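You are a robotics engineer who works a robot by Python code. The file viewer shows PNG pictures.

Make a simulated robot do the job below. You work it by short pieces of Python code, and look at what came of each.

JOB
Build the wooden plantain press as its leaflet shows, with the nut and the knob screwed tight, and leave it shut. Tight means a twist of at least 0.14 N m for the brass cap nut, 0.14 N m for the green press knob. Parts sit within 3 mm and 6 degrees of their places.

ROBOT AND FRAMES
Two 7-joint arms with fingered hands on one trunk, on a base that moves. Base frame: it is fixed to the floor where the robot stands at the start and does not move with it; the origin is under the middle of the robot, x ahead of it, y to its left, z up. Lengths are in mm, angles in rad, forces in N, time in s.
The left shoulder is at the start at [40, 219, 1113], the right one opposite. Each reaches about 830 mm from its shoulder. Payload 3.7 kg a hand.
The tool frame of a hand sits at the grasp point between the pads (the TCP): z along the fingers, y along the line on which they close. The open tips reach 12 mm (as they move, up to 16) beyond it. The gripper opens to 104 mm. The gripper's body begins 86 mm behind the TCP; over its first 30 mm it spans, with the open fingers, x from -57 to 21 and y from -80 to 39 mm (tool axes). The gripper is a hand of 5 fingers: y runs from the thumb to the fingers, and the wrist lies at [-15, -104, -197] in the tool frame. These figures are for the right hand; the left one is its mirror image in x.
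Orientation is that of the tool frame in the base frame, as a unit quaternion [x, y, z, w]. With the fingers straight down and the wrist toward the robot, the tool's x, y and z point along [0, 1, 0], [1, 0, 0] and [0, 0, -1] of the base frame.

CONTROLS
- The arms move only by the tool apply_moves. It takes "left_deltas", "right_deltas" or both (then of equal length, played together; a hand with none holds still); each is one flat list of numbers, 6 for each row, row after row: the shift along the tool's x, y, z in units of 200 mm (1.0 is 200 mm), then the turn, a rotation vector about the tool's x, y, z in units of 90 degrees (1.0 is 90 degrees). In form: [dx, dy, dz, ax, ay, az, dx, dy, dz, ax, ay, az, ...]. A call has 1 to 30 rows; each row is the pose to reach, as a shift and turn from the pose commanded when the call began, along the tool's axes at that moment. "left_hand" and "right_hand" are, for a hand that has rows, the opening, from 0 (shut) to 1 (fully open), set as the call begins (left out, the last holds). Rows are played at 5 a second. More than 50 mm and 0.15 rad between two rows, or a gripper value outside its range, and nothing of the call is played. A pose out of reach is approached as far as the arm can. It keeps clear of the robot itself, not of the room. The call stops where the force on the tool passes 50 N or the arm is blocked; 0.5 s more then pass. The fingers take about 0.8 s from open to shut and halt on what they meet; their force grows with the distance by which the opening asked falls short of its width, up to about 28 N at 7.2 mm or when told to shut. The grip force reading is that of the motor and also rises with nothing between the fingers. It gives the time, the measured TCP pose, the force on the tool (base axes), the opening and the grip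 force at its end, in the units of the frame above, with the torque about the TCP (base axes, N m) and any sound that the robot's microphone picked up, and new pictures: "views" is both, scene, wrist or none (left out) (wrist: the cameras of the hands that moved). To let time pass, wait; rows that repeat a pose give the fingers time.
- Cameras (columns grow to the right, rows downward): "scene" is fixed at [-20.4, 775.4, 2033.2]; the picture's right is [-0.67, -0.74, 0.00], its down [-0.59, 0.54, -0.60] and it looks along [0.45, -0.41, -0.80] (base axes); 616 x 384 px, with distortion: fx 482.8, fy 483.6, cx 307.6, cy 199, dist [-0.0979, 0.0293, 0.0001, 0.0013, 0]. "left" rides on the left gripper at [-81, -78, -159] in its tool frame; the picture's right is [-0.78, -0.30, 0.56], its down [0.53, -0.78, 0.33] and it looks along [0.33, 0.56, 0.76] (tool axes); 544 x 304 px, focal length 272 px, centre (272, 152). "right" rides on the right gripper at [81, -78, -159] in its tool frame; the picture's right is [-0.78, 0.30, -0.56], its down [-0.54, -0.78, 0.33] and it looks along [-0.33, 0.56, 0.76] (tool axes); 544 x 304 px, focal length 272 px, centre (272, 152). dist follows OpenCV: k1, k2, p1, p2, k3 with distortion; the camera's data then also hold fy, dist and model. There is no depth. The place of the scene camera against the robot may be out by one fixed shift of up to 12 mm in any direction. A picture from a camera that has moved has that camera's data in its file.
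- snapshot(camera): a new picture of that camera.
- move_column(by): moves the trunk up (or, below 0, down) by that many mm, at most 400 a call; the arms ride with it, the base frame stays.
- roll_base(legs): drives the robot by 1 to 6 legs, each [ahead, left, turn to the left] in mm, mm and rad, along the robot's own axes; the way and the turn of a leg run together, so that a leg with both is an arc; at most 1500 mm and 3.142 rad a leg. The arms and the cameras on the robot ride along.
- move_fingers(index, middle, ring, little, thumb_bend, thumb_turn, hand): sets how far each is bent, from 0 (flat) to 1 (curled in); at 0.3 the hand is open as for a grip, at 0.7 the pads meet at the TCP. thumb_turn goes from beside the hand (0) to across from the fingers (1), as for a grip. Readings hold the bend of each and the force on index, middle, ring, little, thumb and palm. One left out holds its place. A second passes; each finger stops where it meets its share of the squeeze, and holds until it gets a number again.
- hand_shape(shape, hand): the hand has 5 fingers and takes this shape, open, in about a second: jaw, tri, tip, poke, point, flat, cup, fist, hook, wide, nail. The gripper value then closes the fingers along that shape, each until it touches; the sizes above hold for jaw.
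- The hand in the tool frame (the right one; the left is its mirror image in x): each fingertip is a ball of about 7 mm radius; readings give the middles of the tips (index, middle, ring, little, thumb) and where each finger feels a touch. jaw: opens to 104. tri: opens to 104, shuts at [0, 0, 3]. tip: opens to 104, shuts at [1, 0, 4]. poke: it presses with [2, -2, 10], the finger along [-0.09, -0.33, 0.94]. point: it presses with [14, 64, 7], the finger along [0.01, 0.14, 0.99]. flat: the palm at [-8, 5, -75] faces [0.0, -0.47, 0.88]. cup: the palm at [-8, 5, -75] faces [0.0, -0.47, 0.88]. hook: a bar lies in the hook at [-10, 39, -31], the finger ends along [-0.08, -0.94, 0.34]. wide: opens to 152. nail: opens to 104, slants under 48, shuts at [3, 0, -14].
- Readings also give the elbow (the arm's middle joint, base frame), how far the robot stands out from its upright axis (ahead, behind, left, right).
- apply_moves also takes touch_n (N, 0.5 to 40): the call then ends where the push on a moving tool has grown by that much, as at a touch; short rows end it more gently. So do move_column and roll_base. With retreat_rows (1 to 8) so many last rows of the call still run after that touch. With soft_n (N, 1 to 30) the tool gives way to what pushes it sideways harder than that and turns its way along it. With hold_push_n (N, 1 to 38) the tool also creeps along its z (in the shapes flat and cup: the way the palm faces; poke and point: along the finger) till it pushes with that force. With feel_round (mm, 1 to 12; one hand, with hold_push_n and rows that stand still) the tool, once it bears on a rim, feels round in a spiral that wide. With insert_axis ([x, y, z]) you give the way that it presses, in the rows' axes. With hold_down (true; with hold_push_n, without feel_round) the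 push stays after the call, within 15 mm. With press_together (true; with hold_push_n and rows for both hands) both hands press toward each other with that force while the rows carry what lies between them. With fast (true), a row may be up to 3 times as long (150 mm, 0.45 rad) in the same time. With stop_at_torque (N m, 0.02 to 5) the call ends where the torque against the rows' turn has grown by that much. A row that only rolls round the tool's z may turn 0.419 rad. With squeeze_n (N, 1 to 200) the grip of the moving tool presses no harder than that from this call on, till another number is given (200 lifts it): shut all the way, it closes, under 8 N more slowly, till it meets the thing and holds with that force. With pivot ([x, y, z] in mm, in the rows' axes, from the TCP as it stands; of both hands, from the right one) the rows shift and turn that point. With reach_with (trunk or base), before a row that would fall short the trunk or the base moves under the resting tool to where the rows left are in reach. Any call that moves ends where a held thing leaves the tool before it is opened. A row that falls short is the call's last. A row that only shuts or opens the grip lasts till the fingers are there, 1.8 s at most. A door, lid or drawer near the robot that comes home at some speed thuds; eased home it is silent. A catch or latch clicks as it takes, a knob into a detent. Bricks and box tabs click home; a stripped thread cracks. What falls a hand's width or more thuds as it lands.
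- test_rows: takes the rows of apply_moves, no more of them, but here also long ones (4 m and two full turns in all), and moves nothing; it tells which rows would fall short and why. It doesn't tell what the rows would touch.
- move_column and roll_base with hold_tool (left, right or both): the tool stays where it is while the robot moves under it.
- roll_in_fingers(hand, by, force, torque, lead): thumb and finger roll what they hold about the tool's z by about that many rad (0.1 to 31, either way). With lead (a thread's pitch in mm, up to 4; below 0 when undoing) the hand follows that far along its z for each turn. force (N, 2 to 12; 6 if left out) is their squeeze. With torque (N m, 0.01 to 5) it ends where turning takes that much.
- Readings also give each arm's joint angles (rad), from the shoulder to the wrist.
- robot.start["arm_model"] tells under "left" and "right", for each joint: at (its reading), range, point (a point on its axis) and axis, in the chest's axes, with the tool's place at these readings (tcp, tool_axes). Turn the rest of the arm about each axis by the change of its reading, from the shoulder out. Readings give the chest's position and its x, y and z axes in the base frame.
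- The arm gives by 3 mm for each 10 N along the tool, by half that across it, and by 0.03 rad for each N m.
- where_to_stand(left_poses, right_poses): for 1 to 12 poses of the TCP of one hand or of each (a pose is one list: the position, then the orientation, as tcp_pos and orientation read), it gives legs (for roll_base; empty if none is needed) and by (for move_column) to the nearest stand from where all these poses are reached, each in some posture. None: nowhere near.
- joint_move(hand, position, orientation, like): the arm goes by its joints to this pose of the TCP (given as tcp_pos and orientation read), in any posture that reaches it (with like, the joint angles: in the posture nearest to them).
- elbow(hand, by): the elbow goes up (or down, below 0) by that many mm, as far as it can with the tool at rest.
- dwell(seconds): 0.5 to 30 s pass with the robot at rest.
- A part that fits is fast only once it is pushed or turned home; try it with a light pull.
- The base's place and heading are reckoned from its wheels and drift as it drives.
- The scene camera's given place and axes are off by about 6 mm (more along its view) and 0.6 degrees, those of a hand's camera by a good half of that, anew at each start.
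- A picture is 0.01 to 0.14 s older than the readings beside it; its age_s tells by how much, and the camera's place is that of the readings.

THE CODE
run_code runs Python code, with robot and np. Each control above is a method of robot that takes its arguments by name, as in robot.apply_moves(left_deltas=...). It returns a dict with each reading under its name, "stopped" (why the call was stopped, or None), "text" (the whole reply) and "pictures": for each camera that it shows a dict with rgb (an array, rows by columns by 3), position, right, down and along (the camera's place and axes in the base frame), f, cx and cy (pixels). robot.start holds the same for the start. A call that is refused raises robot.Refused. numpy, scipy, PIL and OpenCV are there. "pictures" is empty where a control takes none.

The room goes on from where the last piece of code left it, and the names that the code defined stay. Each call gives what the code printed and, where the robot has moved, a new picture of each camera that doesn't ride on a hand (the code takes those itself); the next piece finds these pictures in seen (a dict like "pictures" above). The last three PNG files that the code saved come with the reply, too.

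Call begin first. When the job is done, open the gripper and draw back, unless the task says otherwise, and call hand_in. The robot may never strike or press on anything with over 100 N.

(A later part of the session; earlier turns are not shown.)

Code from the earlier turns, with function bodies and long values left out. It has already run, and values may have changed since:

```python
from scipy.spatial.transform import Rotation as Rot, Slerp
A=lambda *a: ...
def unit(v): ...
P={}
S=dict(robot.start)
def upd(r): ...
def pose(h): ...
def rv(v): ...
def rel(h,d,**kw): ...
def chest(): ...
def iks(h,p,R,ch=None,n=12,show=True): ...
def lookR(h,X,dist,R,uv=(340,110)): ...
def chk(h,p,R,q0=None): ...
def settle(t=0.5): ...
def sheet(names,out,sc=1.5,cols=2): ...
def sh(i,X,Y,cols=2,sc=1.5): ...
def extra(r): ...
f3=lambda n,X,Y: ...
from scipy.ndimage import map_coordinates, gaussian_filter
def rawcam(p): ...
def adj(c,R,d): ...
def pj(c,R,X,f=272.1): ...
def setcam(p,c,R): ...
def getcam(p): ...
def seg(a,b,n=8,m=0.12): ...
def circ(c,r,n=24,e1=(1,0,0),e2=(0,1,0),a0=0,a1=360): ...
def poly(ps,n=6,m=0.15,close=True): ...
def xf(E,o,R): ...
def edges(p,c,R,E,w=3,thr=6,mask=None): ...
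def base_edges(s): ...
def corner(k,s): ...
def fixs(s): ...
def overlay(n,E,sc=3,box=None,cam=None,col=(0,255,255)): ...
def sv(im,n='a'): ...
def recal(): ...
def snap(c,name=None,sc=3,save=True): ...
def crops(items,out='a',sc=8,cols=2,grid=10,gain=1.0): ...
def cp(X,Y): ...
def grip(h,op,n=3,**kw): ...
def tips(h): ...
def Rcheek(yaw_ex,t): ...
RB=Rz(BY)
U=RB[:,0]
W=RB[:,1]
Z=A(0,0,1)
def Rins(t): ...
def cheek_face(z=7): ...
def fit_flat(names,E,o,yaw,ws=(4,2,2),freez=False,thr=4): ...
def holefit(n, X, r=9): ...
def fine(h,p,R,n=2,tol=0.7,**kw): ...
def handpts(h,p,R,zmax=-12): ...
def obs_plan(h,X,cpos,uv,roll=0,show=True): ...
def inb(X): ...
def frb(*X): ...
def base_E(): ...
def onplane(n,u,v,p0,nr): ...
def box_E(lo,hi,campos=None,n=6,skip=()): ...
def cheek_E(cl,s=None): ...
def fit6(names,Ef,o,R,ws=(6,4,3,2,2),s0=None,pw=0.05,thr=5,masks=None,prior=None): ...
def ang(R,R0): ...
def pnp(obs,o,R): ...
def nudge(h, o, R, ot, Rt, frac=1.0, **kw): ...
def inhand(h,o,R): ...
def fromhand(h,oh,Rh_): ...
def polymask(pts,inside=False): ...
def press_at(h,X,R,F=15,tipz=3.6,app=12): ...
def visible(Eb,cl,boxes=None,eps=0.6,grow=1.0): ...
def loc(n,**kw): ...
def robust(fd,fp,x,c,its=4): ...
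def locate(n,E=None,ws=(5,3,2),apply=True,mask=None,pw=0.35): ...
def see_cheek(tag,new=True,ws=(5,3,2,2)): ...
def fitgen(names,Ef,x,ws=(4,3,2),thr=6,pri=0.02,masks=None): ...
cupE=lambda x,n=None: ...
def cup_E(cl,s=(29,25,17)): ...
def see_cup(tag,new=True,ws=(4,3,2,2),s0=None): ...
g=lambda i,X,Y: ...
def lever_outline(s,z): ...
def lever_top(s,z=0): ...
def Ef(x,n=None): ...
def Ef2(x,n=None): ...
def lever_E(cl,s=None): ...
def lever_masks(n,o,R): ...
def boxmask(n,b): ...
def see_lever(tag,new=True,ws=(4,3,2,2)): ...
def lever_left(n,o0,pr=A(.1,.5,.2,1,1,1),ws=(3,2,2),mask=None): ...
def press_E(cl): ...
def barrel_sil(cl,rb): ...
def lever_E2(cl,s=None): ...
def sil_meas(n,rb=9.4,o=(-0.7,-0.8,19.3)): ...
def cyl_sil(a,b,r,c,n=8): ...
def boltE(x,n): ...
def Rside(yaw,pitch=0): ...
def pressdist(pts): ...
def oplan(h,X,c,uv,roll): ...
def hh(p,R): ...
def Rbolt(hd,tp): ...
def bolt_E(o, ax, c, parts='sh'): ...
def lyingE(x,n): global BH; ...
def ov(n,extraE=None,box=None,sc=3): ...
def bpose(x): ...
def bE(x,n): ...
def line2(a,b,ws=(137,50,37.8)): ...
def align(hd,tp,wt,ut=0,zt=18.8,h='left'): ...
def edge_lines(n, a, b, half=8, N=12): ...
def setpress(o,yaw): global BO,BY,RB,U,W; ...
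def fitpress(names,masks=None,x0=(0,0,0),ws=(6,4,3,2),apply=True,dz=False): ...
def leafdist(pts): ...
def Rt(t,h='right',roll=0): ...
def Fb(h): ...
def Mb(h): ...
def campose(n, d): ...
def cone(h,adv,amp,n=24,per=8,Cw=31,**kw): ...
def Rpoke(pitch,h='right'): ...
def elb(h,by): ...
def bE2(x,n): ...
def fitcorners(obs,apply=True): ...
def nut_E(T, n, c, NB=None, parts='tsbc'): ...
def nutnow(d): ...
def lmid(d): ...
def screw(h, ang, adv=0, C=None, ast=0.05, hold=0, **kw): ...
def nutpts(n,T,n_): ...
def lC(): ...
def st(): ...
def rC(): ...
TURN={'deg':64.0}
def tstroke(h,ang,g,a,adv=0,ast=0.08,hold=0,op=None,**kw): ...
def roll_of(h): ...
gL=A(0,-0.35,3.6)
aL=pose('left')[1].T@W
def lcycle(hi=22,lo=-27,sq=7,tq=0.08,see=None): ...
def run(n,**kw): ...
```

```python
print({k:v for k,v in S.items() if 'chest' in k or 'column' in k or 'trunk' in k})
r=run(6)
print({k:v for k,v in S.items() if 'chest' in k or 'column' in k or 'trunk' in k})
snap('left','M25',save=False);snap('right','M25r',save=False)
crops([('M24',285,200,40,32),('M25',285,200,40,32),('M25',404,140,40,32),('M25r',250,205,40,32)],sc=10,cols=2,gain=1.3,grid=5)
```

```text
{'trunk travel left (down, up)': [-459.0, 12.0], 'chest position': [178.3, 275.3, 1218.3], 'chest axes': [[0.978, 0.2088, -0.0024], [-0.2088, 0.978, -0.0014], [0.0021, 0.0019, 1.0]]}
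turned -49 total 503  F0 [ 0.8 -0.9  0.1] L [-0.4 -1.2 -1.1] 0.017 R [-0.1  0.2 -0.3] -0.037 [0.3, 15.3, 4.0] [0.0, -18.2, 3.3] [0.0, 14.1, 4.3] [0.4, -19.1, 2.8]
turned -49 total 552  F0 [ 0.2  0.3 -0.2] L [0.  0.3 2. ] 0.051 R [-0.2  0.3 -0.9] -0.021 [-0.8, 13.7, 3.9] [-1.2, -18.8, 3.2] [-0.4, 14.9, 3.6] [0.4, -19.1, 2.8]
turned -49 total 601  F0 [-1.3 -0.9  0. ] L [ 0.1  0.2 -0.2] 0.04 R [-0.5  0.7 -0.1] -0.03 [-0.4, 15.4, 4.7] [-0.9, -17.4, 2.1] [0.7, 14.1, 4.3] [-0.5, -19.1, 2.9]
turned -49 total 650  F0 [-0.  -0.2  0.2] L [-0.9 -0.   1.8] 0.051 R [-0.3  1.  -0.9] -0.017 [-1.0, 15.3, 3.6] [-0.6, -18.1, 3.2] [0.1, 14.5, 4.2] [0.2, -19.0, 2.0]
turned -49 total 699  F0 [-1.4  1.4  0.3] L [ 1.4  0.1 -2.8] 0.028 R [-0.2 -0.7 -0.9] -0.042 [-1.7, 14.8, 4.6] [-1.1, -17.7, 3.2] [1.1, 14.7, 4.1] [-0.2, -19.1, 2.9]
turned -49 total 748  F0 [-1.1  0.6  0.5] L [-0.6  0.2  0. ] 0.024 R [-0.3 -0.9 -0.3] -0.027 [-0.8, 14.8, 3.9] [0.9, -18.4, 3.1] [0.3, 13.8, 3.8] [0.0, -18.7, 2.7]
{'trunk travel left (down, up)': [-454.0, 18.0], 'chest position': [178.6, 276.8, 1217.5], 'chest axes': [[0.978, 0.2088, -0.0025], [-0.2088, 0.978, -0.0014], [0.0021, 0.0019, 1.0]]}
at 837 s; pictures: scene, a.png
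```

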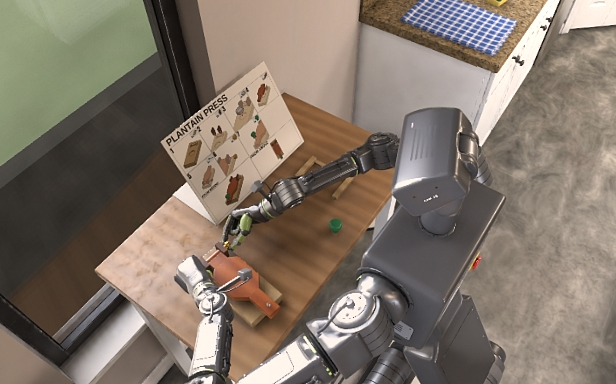

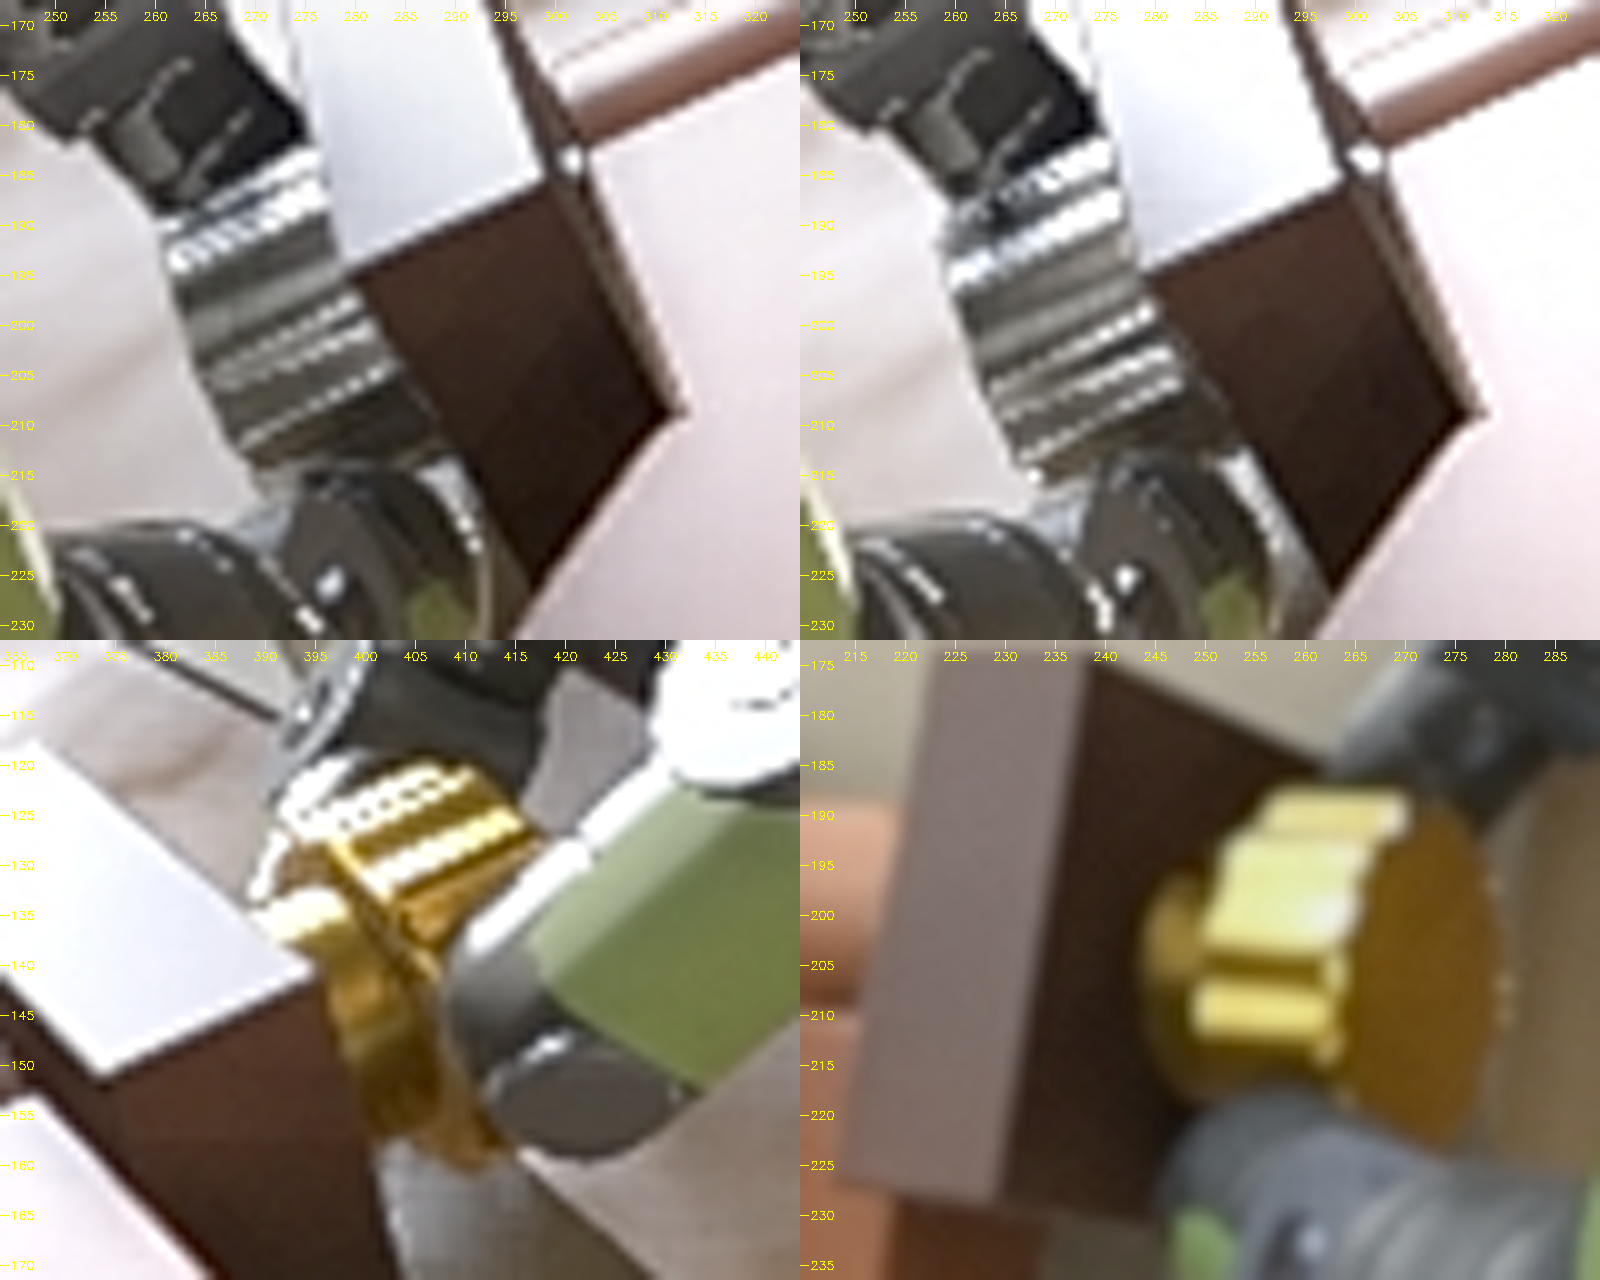

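```python
def run(n,**kw):
    for i in range(n):
        r=lcycle(**kw)
        if r['stopped']: return r
        if Fb('right')[1]>1.2: rel('right',W*0.5,q=True)
        if S['right_finger forces'][0]<8 or S['left_finger forces'][0]<3: print('grip?');return r
        if abs(Mb('left')[1])>0.09: print('torque');return r
    return r
r=run(6)
snap('left','M26',save=False);snap('right','M26r',save=False)
crops([('M25',285,200,40,32),('M26',285,200,40,32),('M26',404,140,40,32),('M26r',250,205,40,32)],sc=10,cols=2,gain=1.3,grid=5)
```

```text
turned -49 total 797  F0 [-1.1 -0.1  0.8] L [ 1.  -0.5 -0.2] 0.07 R [ 1.   0.9 -1.2] 0.012 [-0.7, 15.3, 4.6] [0.5, -18.3, 2.4] [0.3, 13.8, 3.8] [0.0, -18.7, 2.7]
turned -48 total 846  F0 [-0.3  0.6 -1. ] L [ 1.3 -0.8 -1. ] 0.042 R [ 0.3  0.1 -0.1] -0.022 [-0.4, 15.1, 4.2] [-0.9, -19.2, 2.9] [0.4, 14.8, 3.5] [0.4, -18.7, 3.0]
   >> stopped in row 13 (left hand): the torque grew by the amount asked; the commanded pose is now the measured one
turned -42 total 888  F0 [-1.2 -0.3 -0.7] L [ 0.3 -0.6  0.3] 0.043 R [-0.2 -1.   0.3] 0.0 [0.2, 14.6, 5.6] [-0.5, -18.2, 3.3] [1.7, 14.9, 4.2] [-1.0, -19.6, 2.6]
at 867 s; pictures: scene, a.png
```

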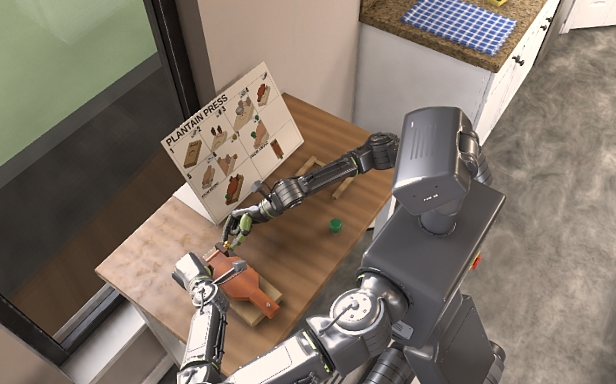

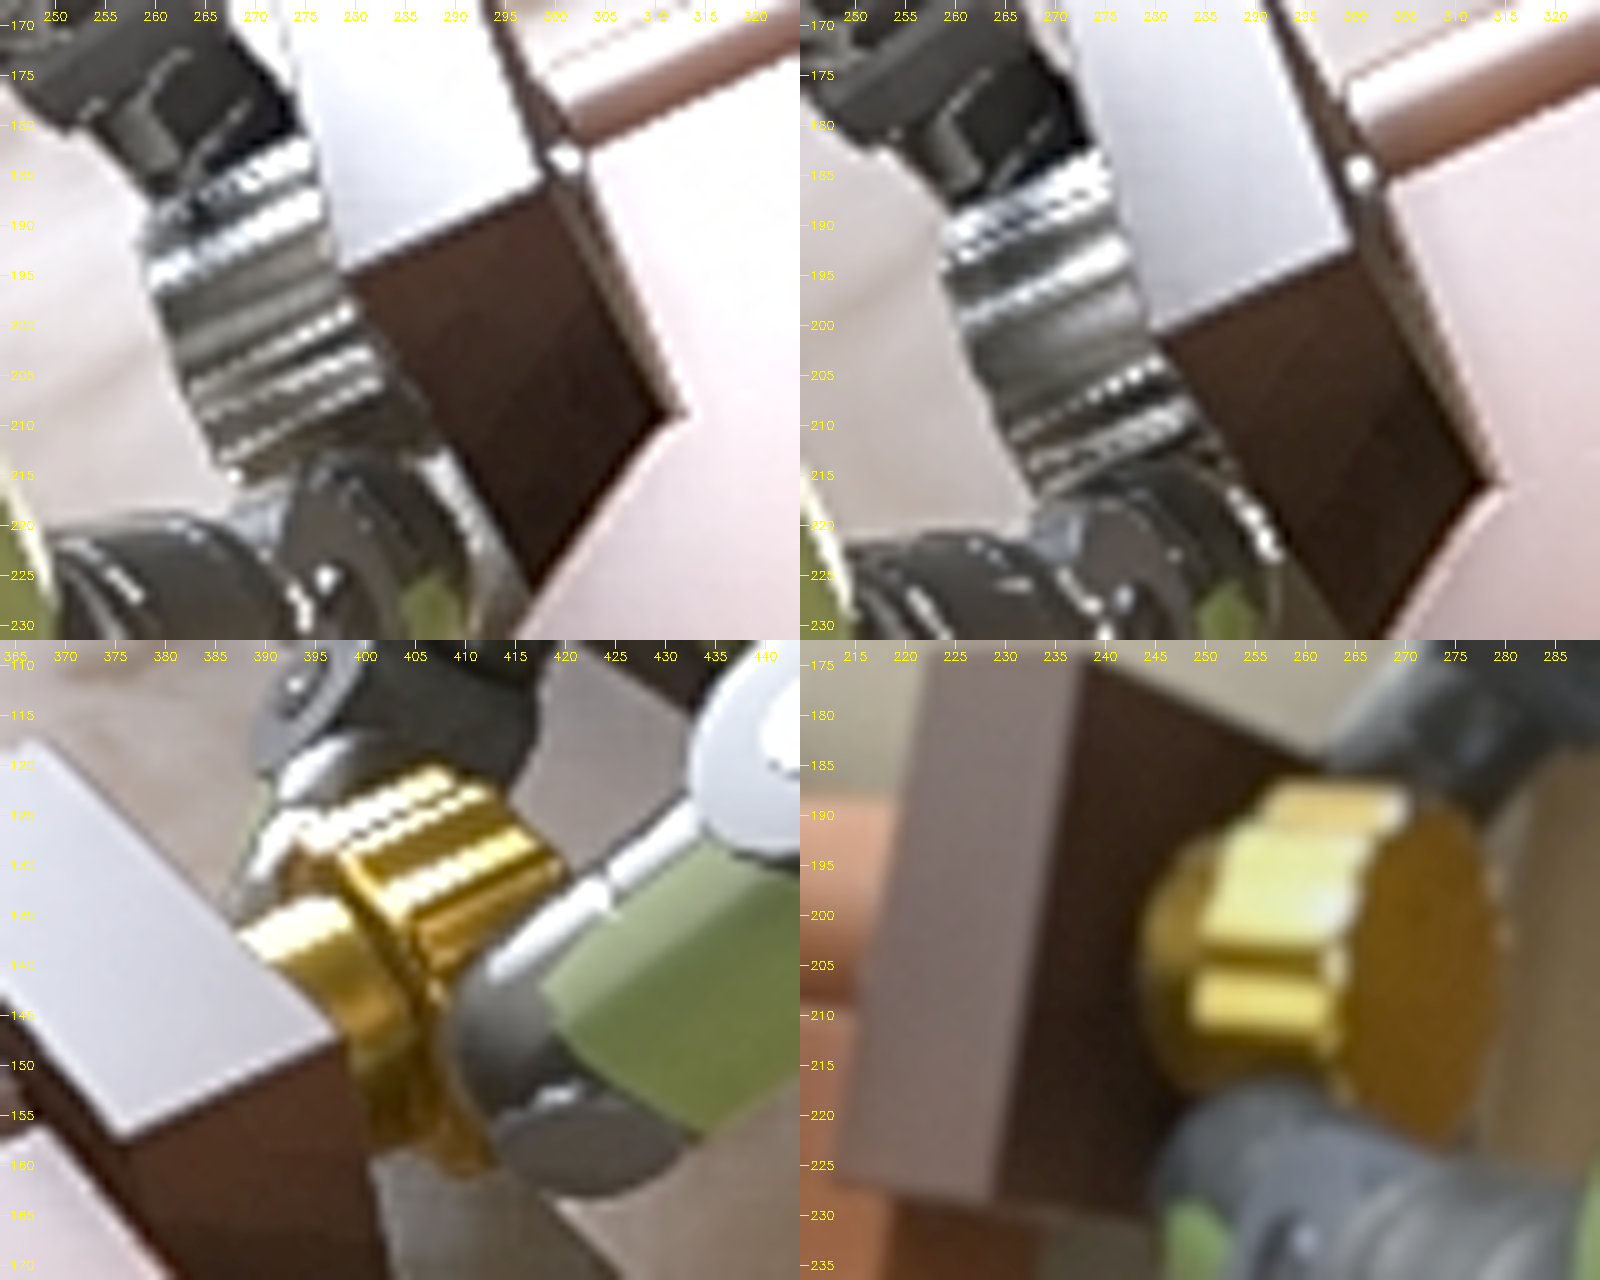

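```python
def meas(n=6,hs=('left','right')):
    out={h:[] for h in hs}
    for i in range(n):
        upd(robot.dwell(seconds=0.5))
        for h in hs:
            M=A(S[h+'_moment']);F=A(S[h+'_contact_force']);out[h].append(np.r_[RB.T@F,RB.T@M])
    return {h:np.mean(out[h],0) for h in hs}
grip('left',0.28,2)
tstroke('left',20-roll_of('left'),gL,aL,ast=0.13,hold=1)
m0=meas(8);print('open',m0)
grip('left',0,4,squeeze_n=7);grip('left',0,2,squeeze_n=10)
m1=meas(4);print('shut',m1)
for i in range(8):
    r,a=tstroke('left',-4,gL,aL,ast=0.025,hold=1);TURN['deg']-=a
    m=meas(4);tl=m['left'][4]-m0['left'][4];tr=m['right'][4]-m0['right'][4]
    print('%.0f roll %.0f TL %.3f TR %.3f'%(TURN['deg'],roll_of('left'),tl,tr),m['left'][:3].round(1),m['right'][:3].round(1),S['left_fingertips'][0],S['left_fingertips'][4],S['right_fingertips'][0],S['right_fingertips'][4])
    if (tl-tr)/2>0.11: break
snap('left','M27',save=False);snap('right','M27r',save=False)
crops([('M26',285,200,40,32),('M27',285,200,40,32),('M27',404,140,40,32),('M27r',250,205,40,32)],sc=10,cols=2,gain=1.3,grid=5)
```

```text
open {'left': array([-0.3 , -0.15, -0.02, -0.  ,  0.  ,  0.  ]), 'right': array([ 0.19,  0.3 , -0.77,  0.01,  0.  , -0.  ])}
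shut {'left': array([-0.28, -0.08, -0.15, -0.  ,  0.03, -0.01]), 'right': array([-0.07,  0.66, -0.33, -0.01, -0.01, -0.02])}
892 roll 16 TL 0.028 TR -0.047 [-0.  -0.  -0.3] [ 0.1 -0.4 -0.6] [0.3, 12.9, 3.5] [-0.3, -19.2, 4.0] [1.7, 14.9, 4.2] [0.6, -18.5, 3.0]
896 roll 12 TL 0.006 TR -0.030 [ 0.2 -0.5 -0.5] [ 0.1  1.  -0.8] [0.3, 12.9, 3.5] [-0.3, -19.2, 4.0] [1.7, 14.9, 4.2] [0.6, -18.5, 3.0]
900 roll 8 TL -0.002 TR -0.029 [ 0.  -0.9 -0.6] [ 0.1  0.6 -0.7] [0.3, 12.9, 3.5] [-0.3, -19.2, 4.0] [1.7, 14.9, 4.2] [1.1, -19.5, 3.1]
904 roll 4 TL 0.033 TR -0.020 [ 0.8 -0.1 -1.7] [-0.1  0.5 -0.8] [-0.7, 12.7, 5.1] [-0.3, -19.2, 4.0] [1.7, 14.9, 4.2] [-0.6, -19.1, 2.6]
908 roll 0 TL 0.012 TR -0.021 [-0.1 -0.3 -0.3] [-0.  -0.  -0.8] [-1.5, 12.7, 4.0] [-1.1, -19.5, 2.8] [1.7, 14.9, 4.2] [-0.6, -19.1, 2.6]
912 roll -4 TL 0.011 TR -0.045 [ 0.  -0.2  0.1] [ 0.7 -0.  -0.4] [-1.5, 12.7, 4.0] [-1.1, -19.5, 2.8] [1.7, 14.9, 4.2] [-0.6, -19.1, 2.6]
916 roll -8 TL 0.021 TR -0.023 [-0.1 -0.8  0.2] [ 0.1  0.8 -0.6] [-1.5, 12.7, 4.0] [0.0, -18.8, 2.3] [1.7, 14.9, 4.2] [-0.6, -19.1, 2.6]
920 roll -12 TL 0.022 TR -0.037 [ 0.7 -0.5 -0.1] [-0.4  1.2 -0.9] [-1.5, 12.7, 4.0] [0.0, -18.8, 2.3] [1.7, 14.9, 4.2] [-0.6, -19.1, 2.6]
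at 903 s; pictures: scene, a.png
```

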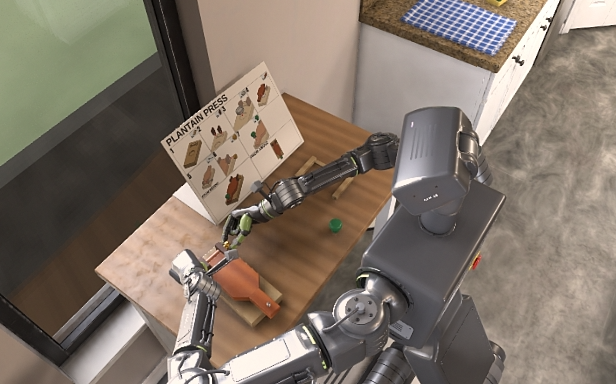

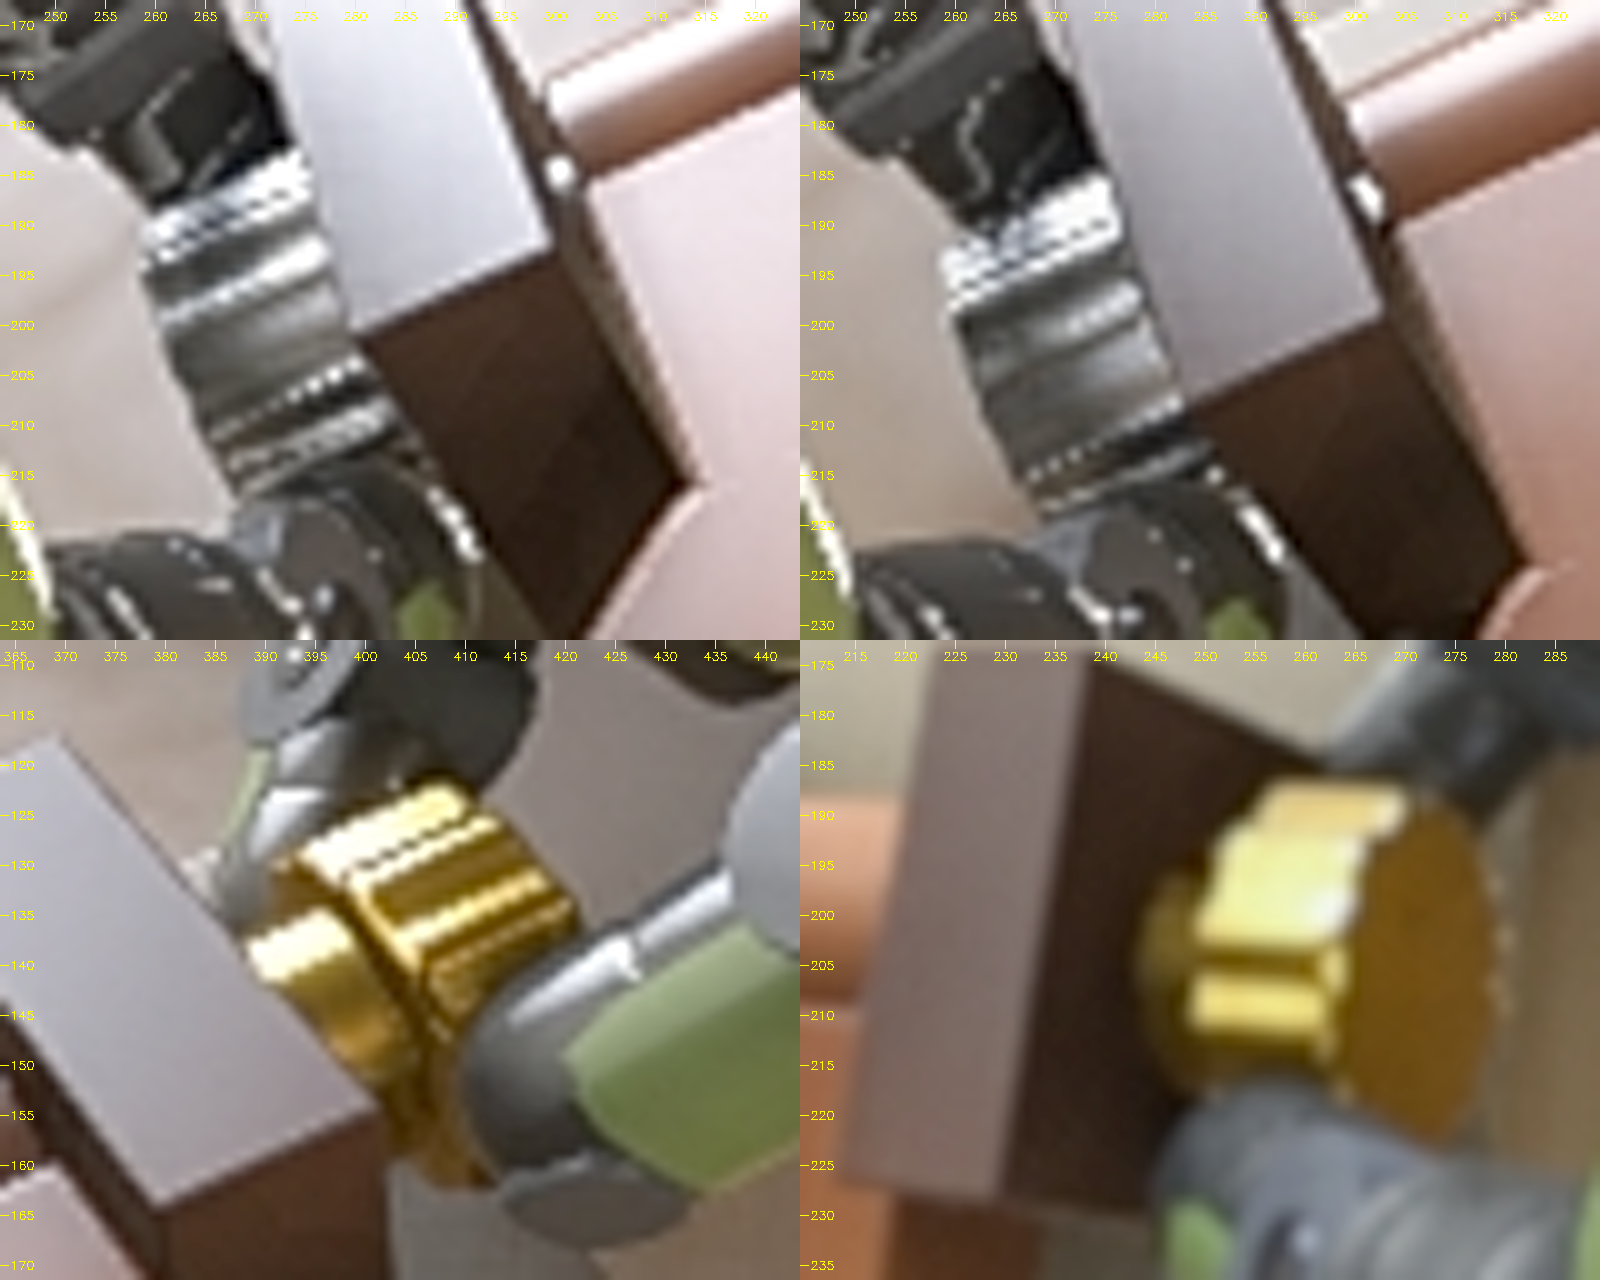

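```python
r=run(6,tq=0.1,sq=7.5)
snap('left','M28',save=False);snap('right','M28r',save=False)
crops([('M27',285,200,40,32),('M28',285,200,40,32),('M28',404,140,40,32),('M28r',250,205,40,32)],sc=10,cols=2,gain=1.3,grid=5)
```

```text
turned -48 total 968  F0 [-0.5 -0.3 -0.1] L [-0.5  0.2  2.6] 0.03 R [-0.2 -0.3 -0.9] -0.02 [0.4, 13.3, 3.6] [0.3, -18.1, 2.2] [1.7, 14.9, 4.2] [0.9, -19.1, 3.4]
turned -49 total 1017  F0 [-1.9 -0.8  0. ] L [-0.4  1.   0.2] 0.024 R [ 0.  -1.1  0.9] 0.001 [0.0, 15.2, 3.9] [0.8, -18.1, 4.1] [0.5, 15.3, 5.0] [0.5, -17.5, 2.6]
turned -49 total 1065  F0 [-2.5  1.  -0.3] L [ 0.7  1.6 -2.1] 0.068 R [-0.1  0.5 -0.8] -0.027 [-0.2, 15.2, 3.8] [-0.2, -17.3, 3.2] [0.6, 14.4, 4.7] [0.1, -19.8, 2.5]
turned -48 total 1113  F0 [-1.4 -0.8 -0.3] L [-0.4 -0.4  2.4] 0.002 R [-0.1  0.9 -0.2] -0.022 [0.7, 15.1, 4.5] [0.3, -17.8, 3.1] [0.2, 14.9, 4.3] [0.1, -19.2, 3.0]
turned -49 total 1162  F0 [-0.7 -0.8 -0.1] L [0.7 0.2 1. ] 0.041 R [ 0.5 -0.2  0.1] -0.014 [-1.7, 15.0, 4.1] [0.3, -17.7, 2.6] [0.2, 14.9, 4.3] [0.5, -18.9, 3.2]
turned -49 total 1212  F0 [-0.9 -0.3 -0.7] L [-0.5 -0.7  1.3] 0.027 R [ 0.2 -1.1  1.1] -0.011 [-0.3, 13.6, 4.0] [0.4, -17.4, 3.3] [0.2, 14.9, 4.3] [0.3, -18.2, 2.5]
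at 963 s; pictures: scene, a.png
```

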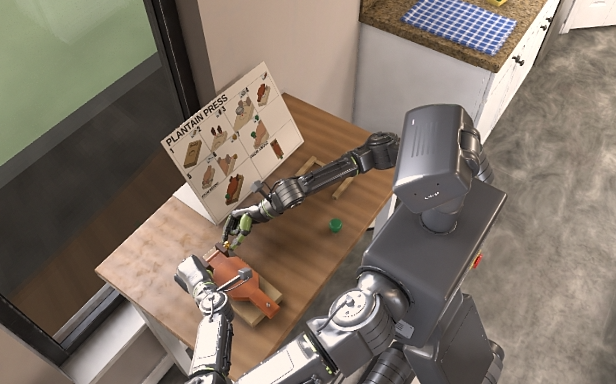

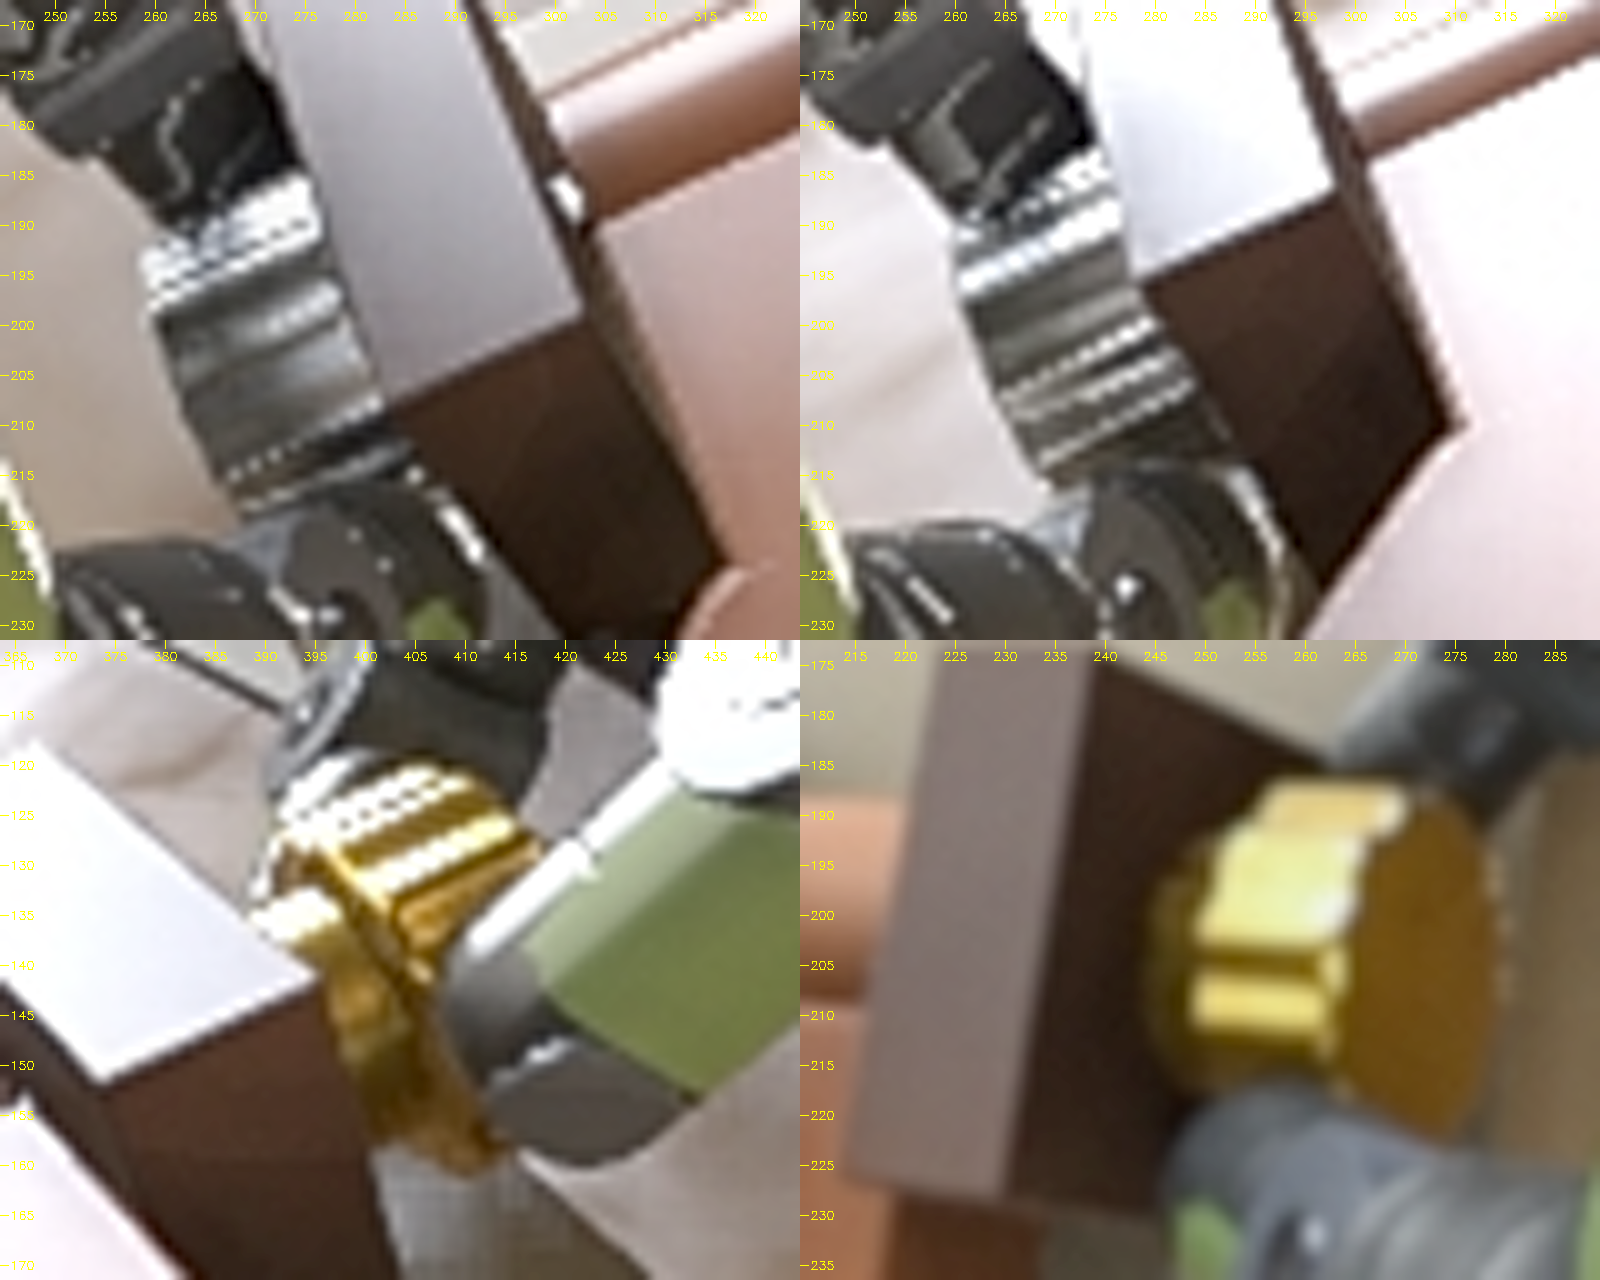

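```python
def prof(n,a,d,L,half=3):
    im=P[n]['rgb'].astype(float);d=unit(A(d));nn=A(-d[1],d[0]);s=np.arange(0,L,0.1);pr=0
    for k in np.linspace(-half,half,9):
        Q=A(a)[None]+s[:,None]*d+k*nn;pr=pr+np.stack([map_coordinates(im[...,c],[Q[:,1],Q[:,0]],order=1) for c in range(3)],-1)/9
    return s,pr
def edgepos(n,a,d,L,f,half=3):
    s,pr=prof(n,a,d,L,half);y=f(pr);mid=(y[:10].mean()+y[-10:].mean())/2;sg=np.sign(y[-1]-y[0]);i=np.argmax(sg*(y-mid)>0);return s[i]
for n,deg in (('M23',162),('M24',454),('M25',748),('M28',1212)):
    a=edgepos(n,(257,207),(0.92,-0.39),13,lambda p:p.mean(1))
    b=edgepos(n,(405,126.5),(0.9,-0.43),16,lambda p:p[:,0]-p[:,2],2)
    c=edgepos(n,(385,142),(0.8,-0.6),16,lambda p:p[:,2],2)
    print(n,deg,'head %.2f nut %.2f cheek %.2f'%(a,b,c))
crops([(n,405,135,22,20) for n in ('M23','M24','M25','M28')]+[(n,275,200,22,20) for n in ('M23','M24','M25','M28')],sc=9,cols=4,gain=1.0,grid=5)
```

```text
M23 162 head 8.20 nut 0.80 cheek 8.10
M24 454 head 7.50 nut 14.10 cheek 7.60
M25 748 head 5.50 nut 9.70 cheek 14.60
M28 1212 head 6.50 nut 9.10 cheek 14.10
at 963 s; pictures: a.png
```

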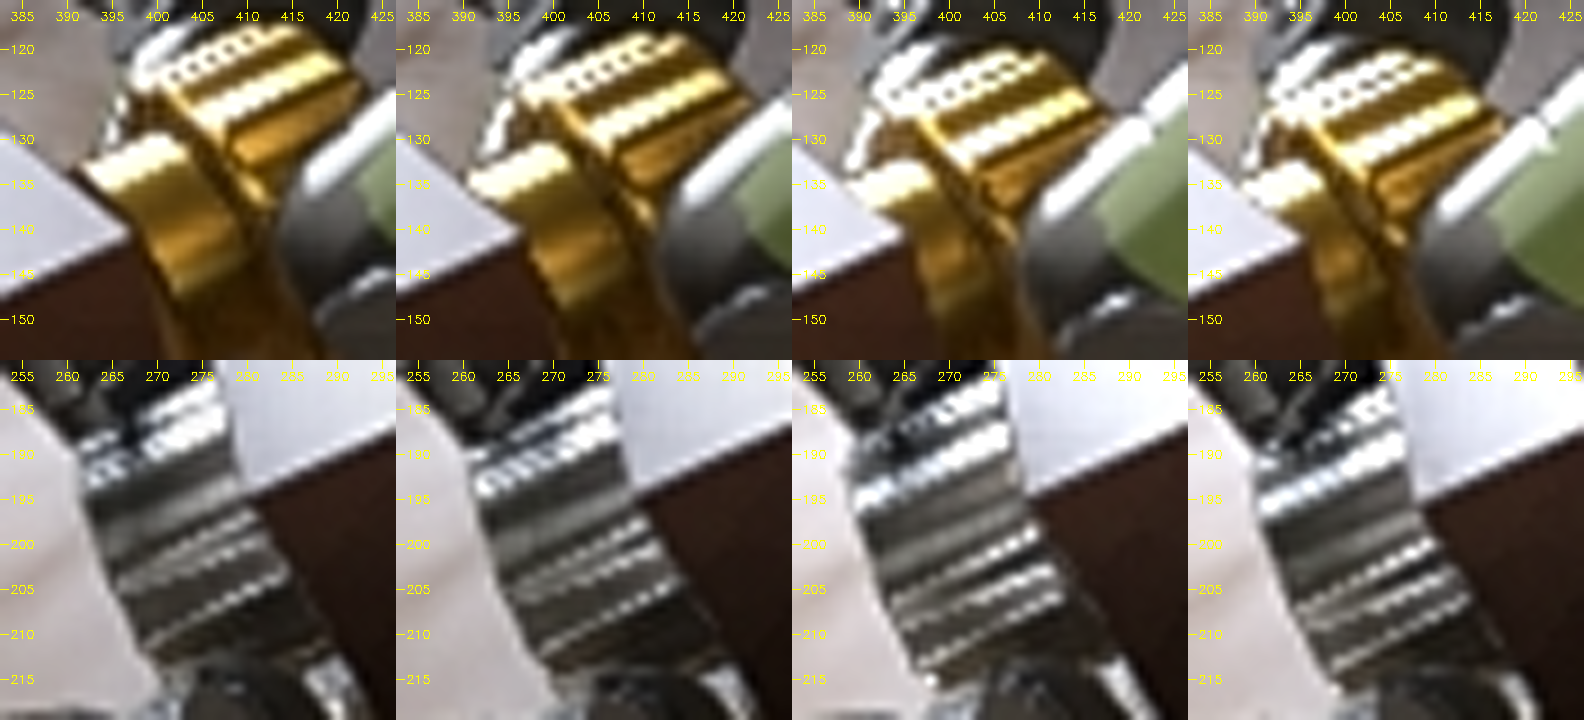

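```python
r=run(7,tq=0.1,sq=7.5)
snap('left','M29',save=False);snap('right','M29r',save=False)
crops([('M28',285,200,40,32),('M29',285,200,40,32),('M29',404,140,40,32),('M29r',250,205,40,32)],sc=10,cols=2,gain=1.3,grid=5)
```

```text
turned -49 total 1260  F0 [0.6 0.1 0.3] L [0.  0.1 2.5] 0.06 R [0.1 0.9 1.1] -0.029 [-0.5, 14.1, 4.4] [-0.3, -18.9, 2.2] [0.2, 14.9, 4.3] [0.3, -18.2, 2.5]
turned -48 total 1309  F0 [-2.4 -0.7  0.8] L [ 1.3 -0.6  1. ] 0.019 R [0.3 0.4 1. ] -0.019 [0.0, 14.3, 4.3] [0.0, -18.7, 3.4] [0.2, 14.9, 4.3] [-0.2, -17.4, 3.0]
turned -49 total 1358  F0 [-1.  -0.  -0.3] L [-0.9  0.4 -0.1] 0.011 R [-0.  -0.3  0.5] -0.021 [-1.5, 15.1, 4.6] [-0.5, -18.2, 3.4] [0.2, 14.9, 4.3] [-0.5, -18.5, 2.8]
turned -49 total 1407  F0 [-0.1  0.4 -0.2] L [2.  0.6 1. ] 0.029 R [-0.9  0.6  0.3] -0.01 [0.4, 13.9, 4.2] [0.3, -19.4, 2.0] [0.2, 14.9, 4.3] [-0.5, -18.5, 2.8]
turned -49 total 1456  F0 [-0.9  0.3 -0.7] L [1.7 0.3 0.1] 0.008 R [-1.   0.8 -0.2] -0.018 [0.9, 15.4, 3.9] [-0.2, -16.5, 2.3] [0.2, 14.9, 4.3] [-0.5, -18.5, 2.8]
turned -49 total 1505  F0 [0.3 1.9 0.1] L [ 0.9 -0.1  2.6] 0.02 R [-0.4  0.5  0.3] -0.009 [-0.7, 13.9, 3.8] [-1.0, -18.3, 3.0] [0.2, 14.9, 4.3] [-0.5, -18.5, 2.8]
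turned -49 total 1554  F0 [ 0.5 -0.6 -0.3] L [-0.3  0.1  0.8] 0.051 R [0.3 1.  0.3] -0.002 [0.8, 14.1, 3.3] [-0.6, -18.0, 2.8] [0.2, 14.9, 4.3] [-0.5, -18.5, 2.8]
at 1032 s; pictures: scene, a.png
```

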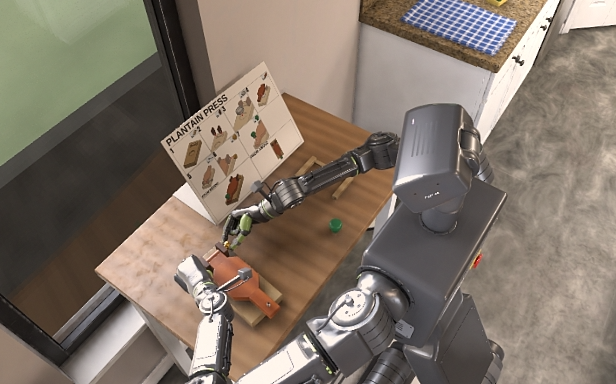

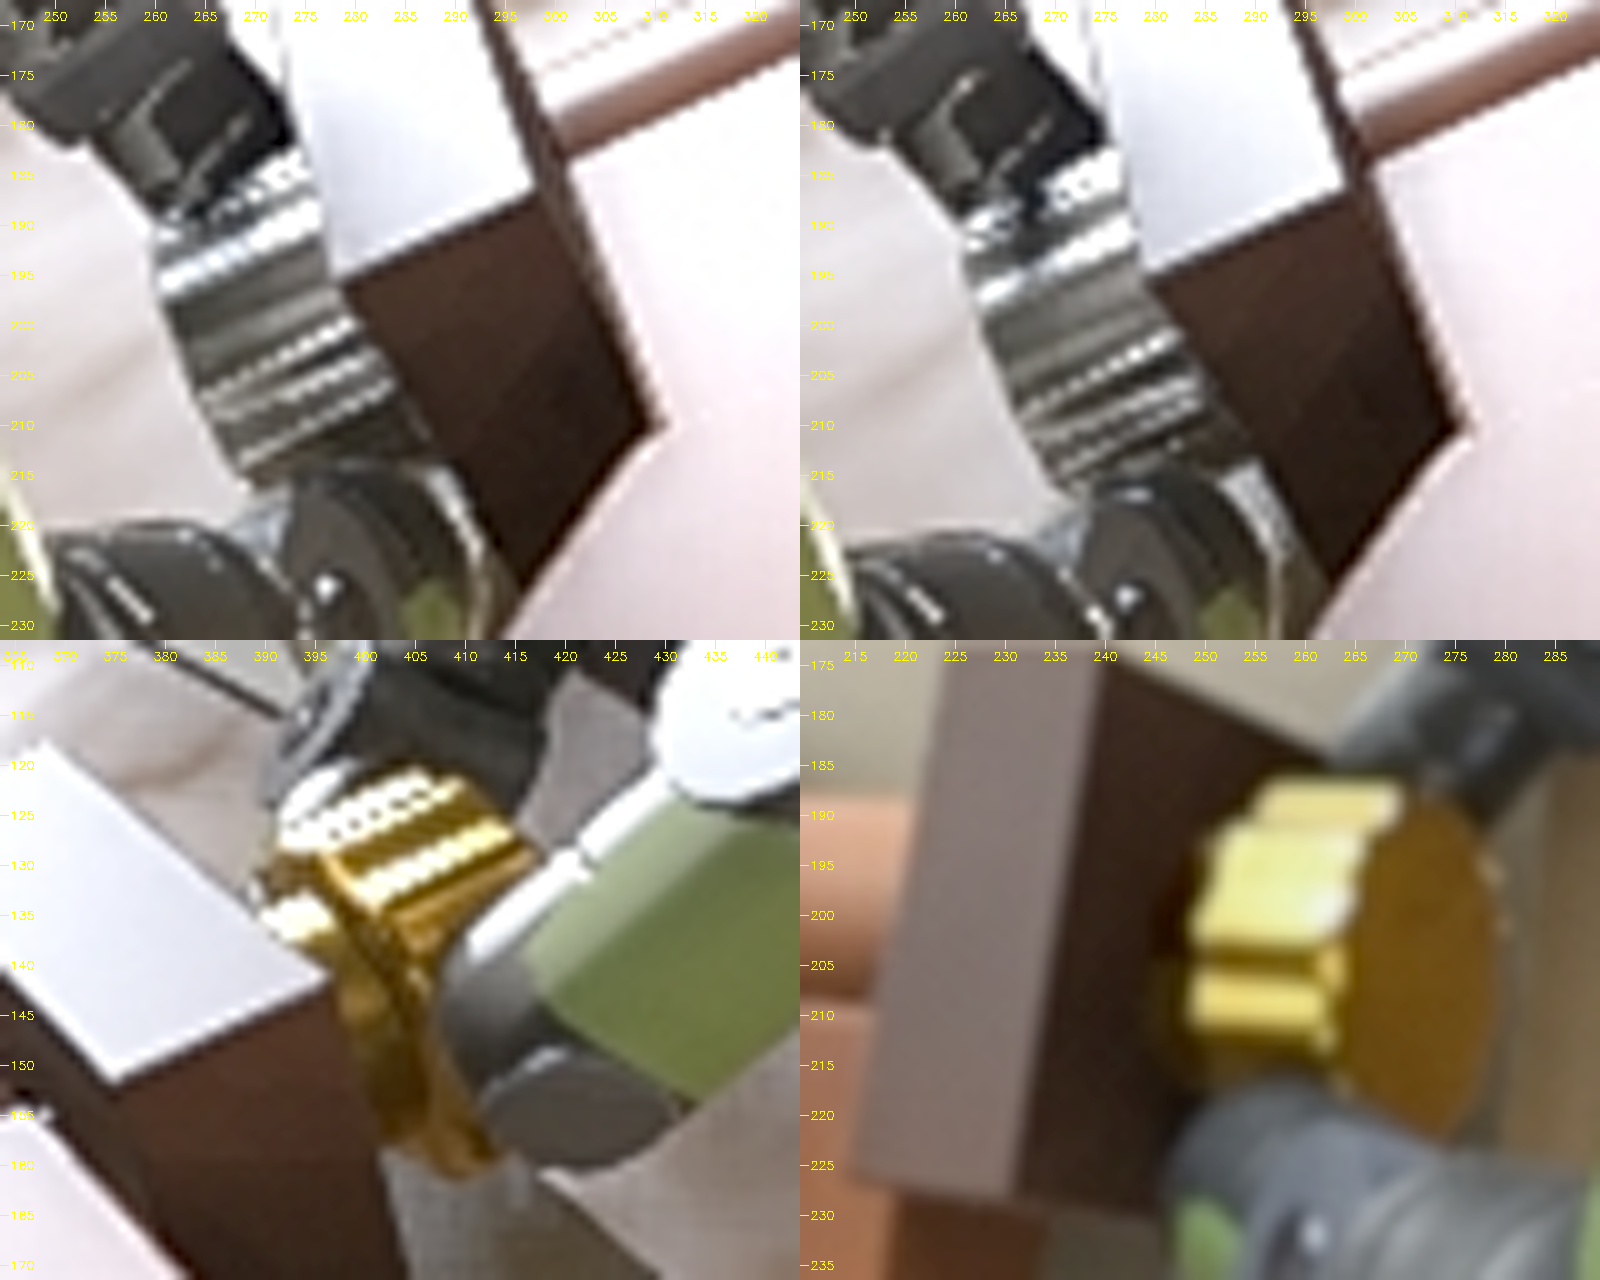

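```python
rel('right',W*0.6,q=True)
r=run(7,tq=0.1,sq=7.5)
snap('left','M30',save=False);snap('right','M30r',save=False)
crops([('M29',285,200,40,32),('M30',285,200,40,32),('M30',404,140,40,32),('M30r',250,205,40,32)],sc=10,cols=2,gain=1.3,grid=5)
```

```text
turned -49 total 1603  F0 [-0.9  0.2 -0.1] L [ 3.4 -0.3  0.1] 0.029 R [-0.7  0.9  0.7] -0.021 [-0.1, 13.5, 3.6] [0.0, -19.1, 2.4] [0.2, 14.9, 4.3] [-0.5, -18.5, 2.8]
turned -49 total 1652  F0 [0.8 1.2 0.1] L [ 0.2 -0.9 -0.7] 0.061 R [-0.9  1.  -0.6] -0.028 [-0.4, 14.4, 4.6] [0.0, -18.9, 3.5] [1.0, 14.4, 4.1] [0.2, -17.8, 3.6]
   >> stopped in row 13 (left hand): the torque grew by the amount asked; the commanded pose is now the measured one
turned -47 total 1699  F0 [-0.1  1.3  0.3] L [ 0.9  0.6 -0.3] 0.11 R [-0.  -0.2 -0.9] -0.129 [-1.0, 12.7, 4.7] [0.4, -18.0, 2.2] [0.4, 14.7, 4.5] [1.2, -18.4, 3.4]
at 1063 s; pictures: scene, a.png
```

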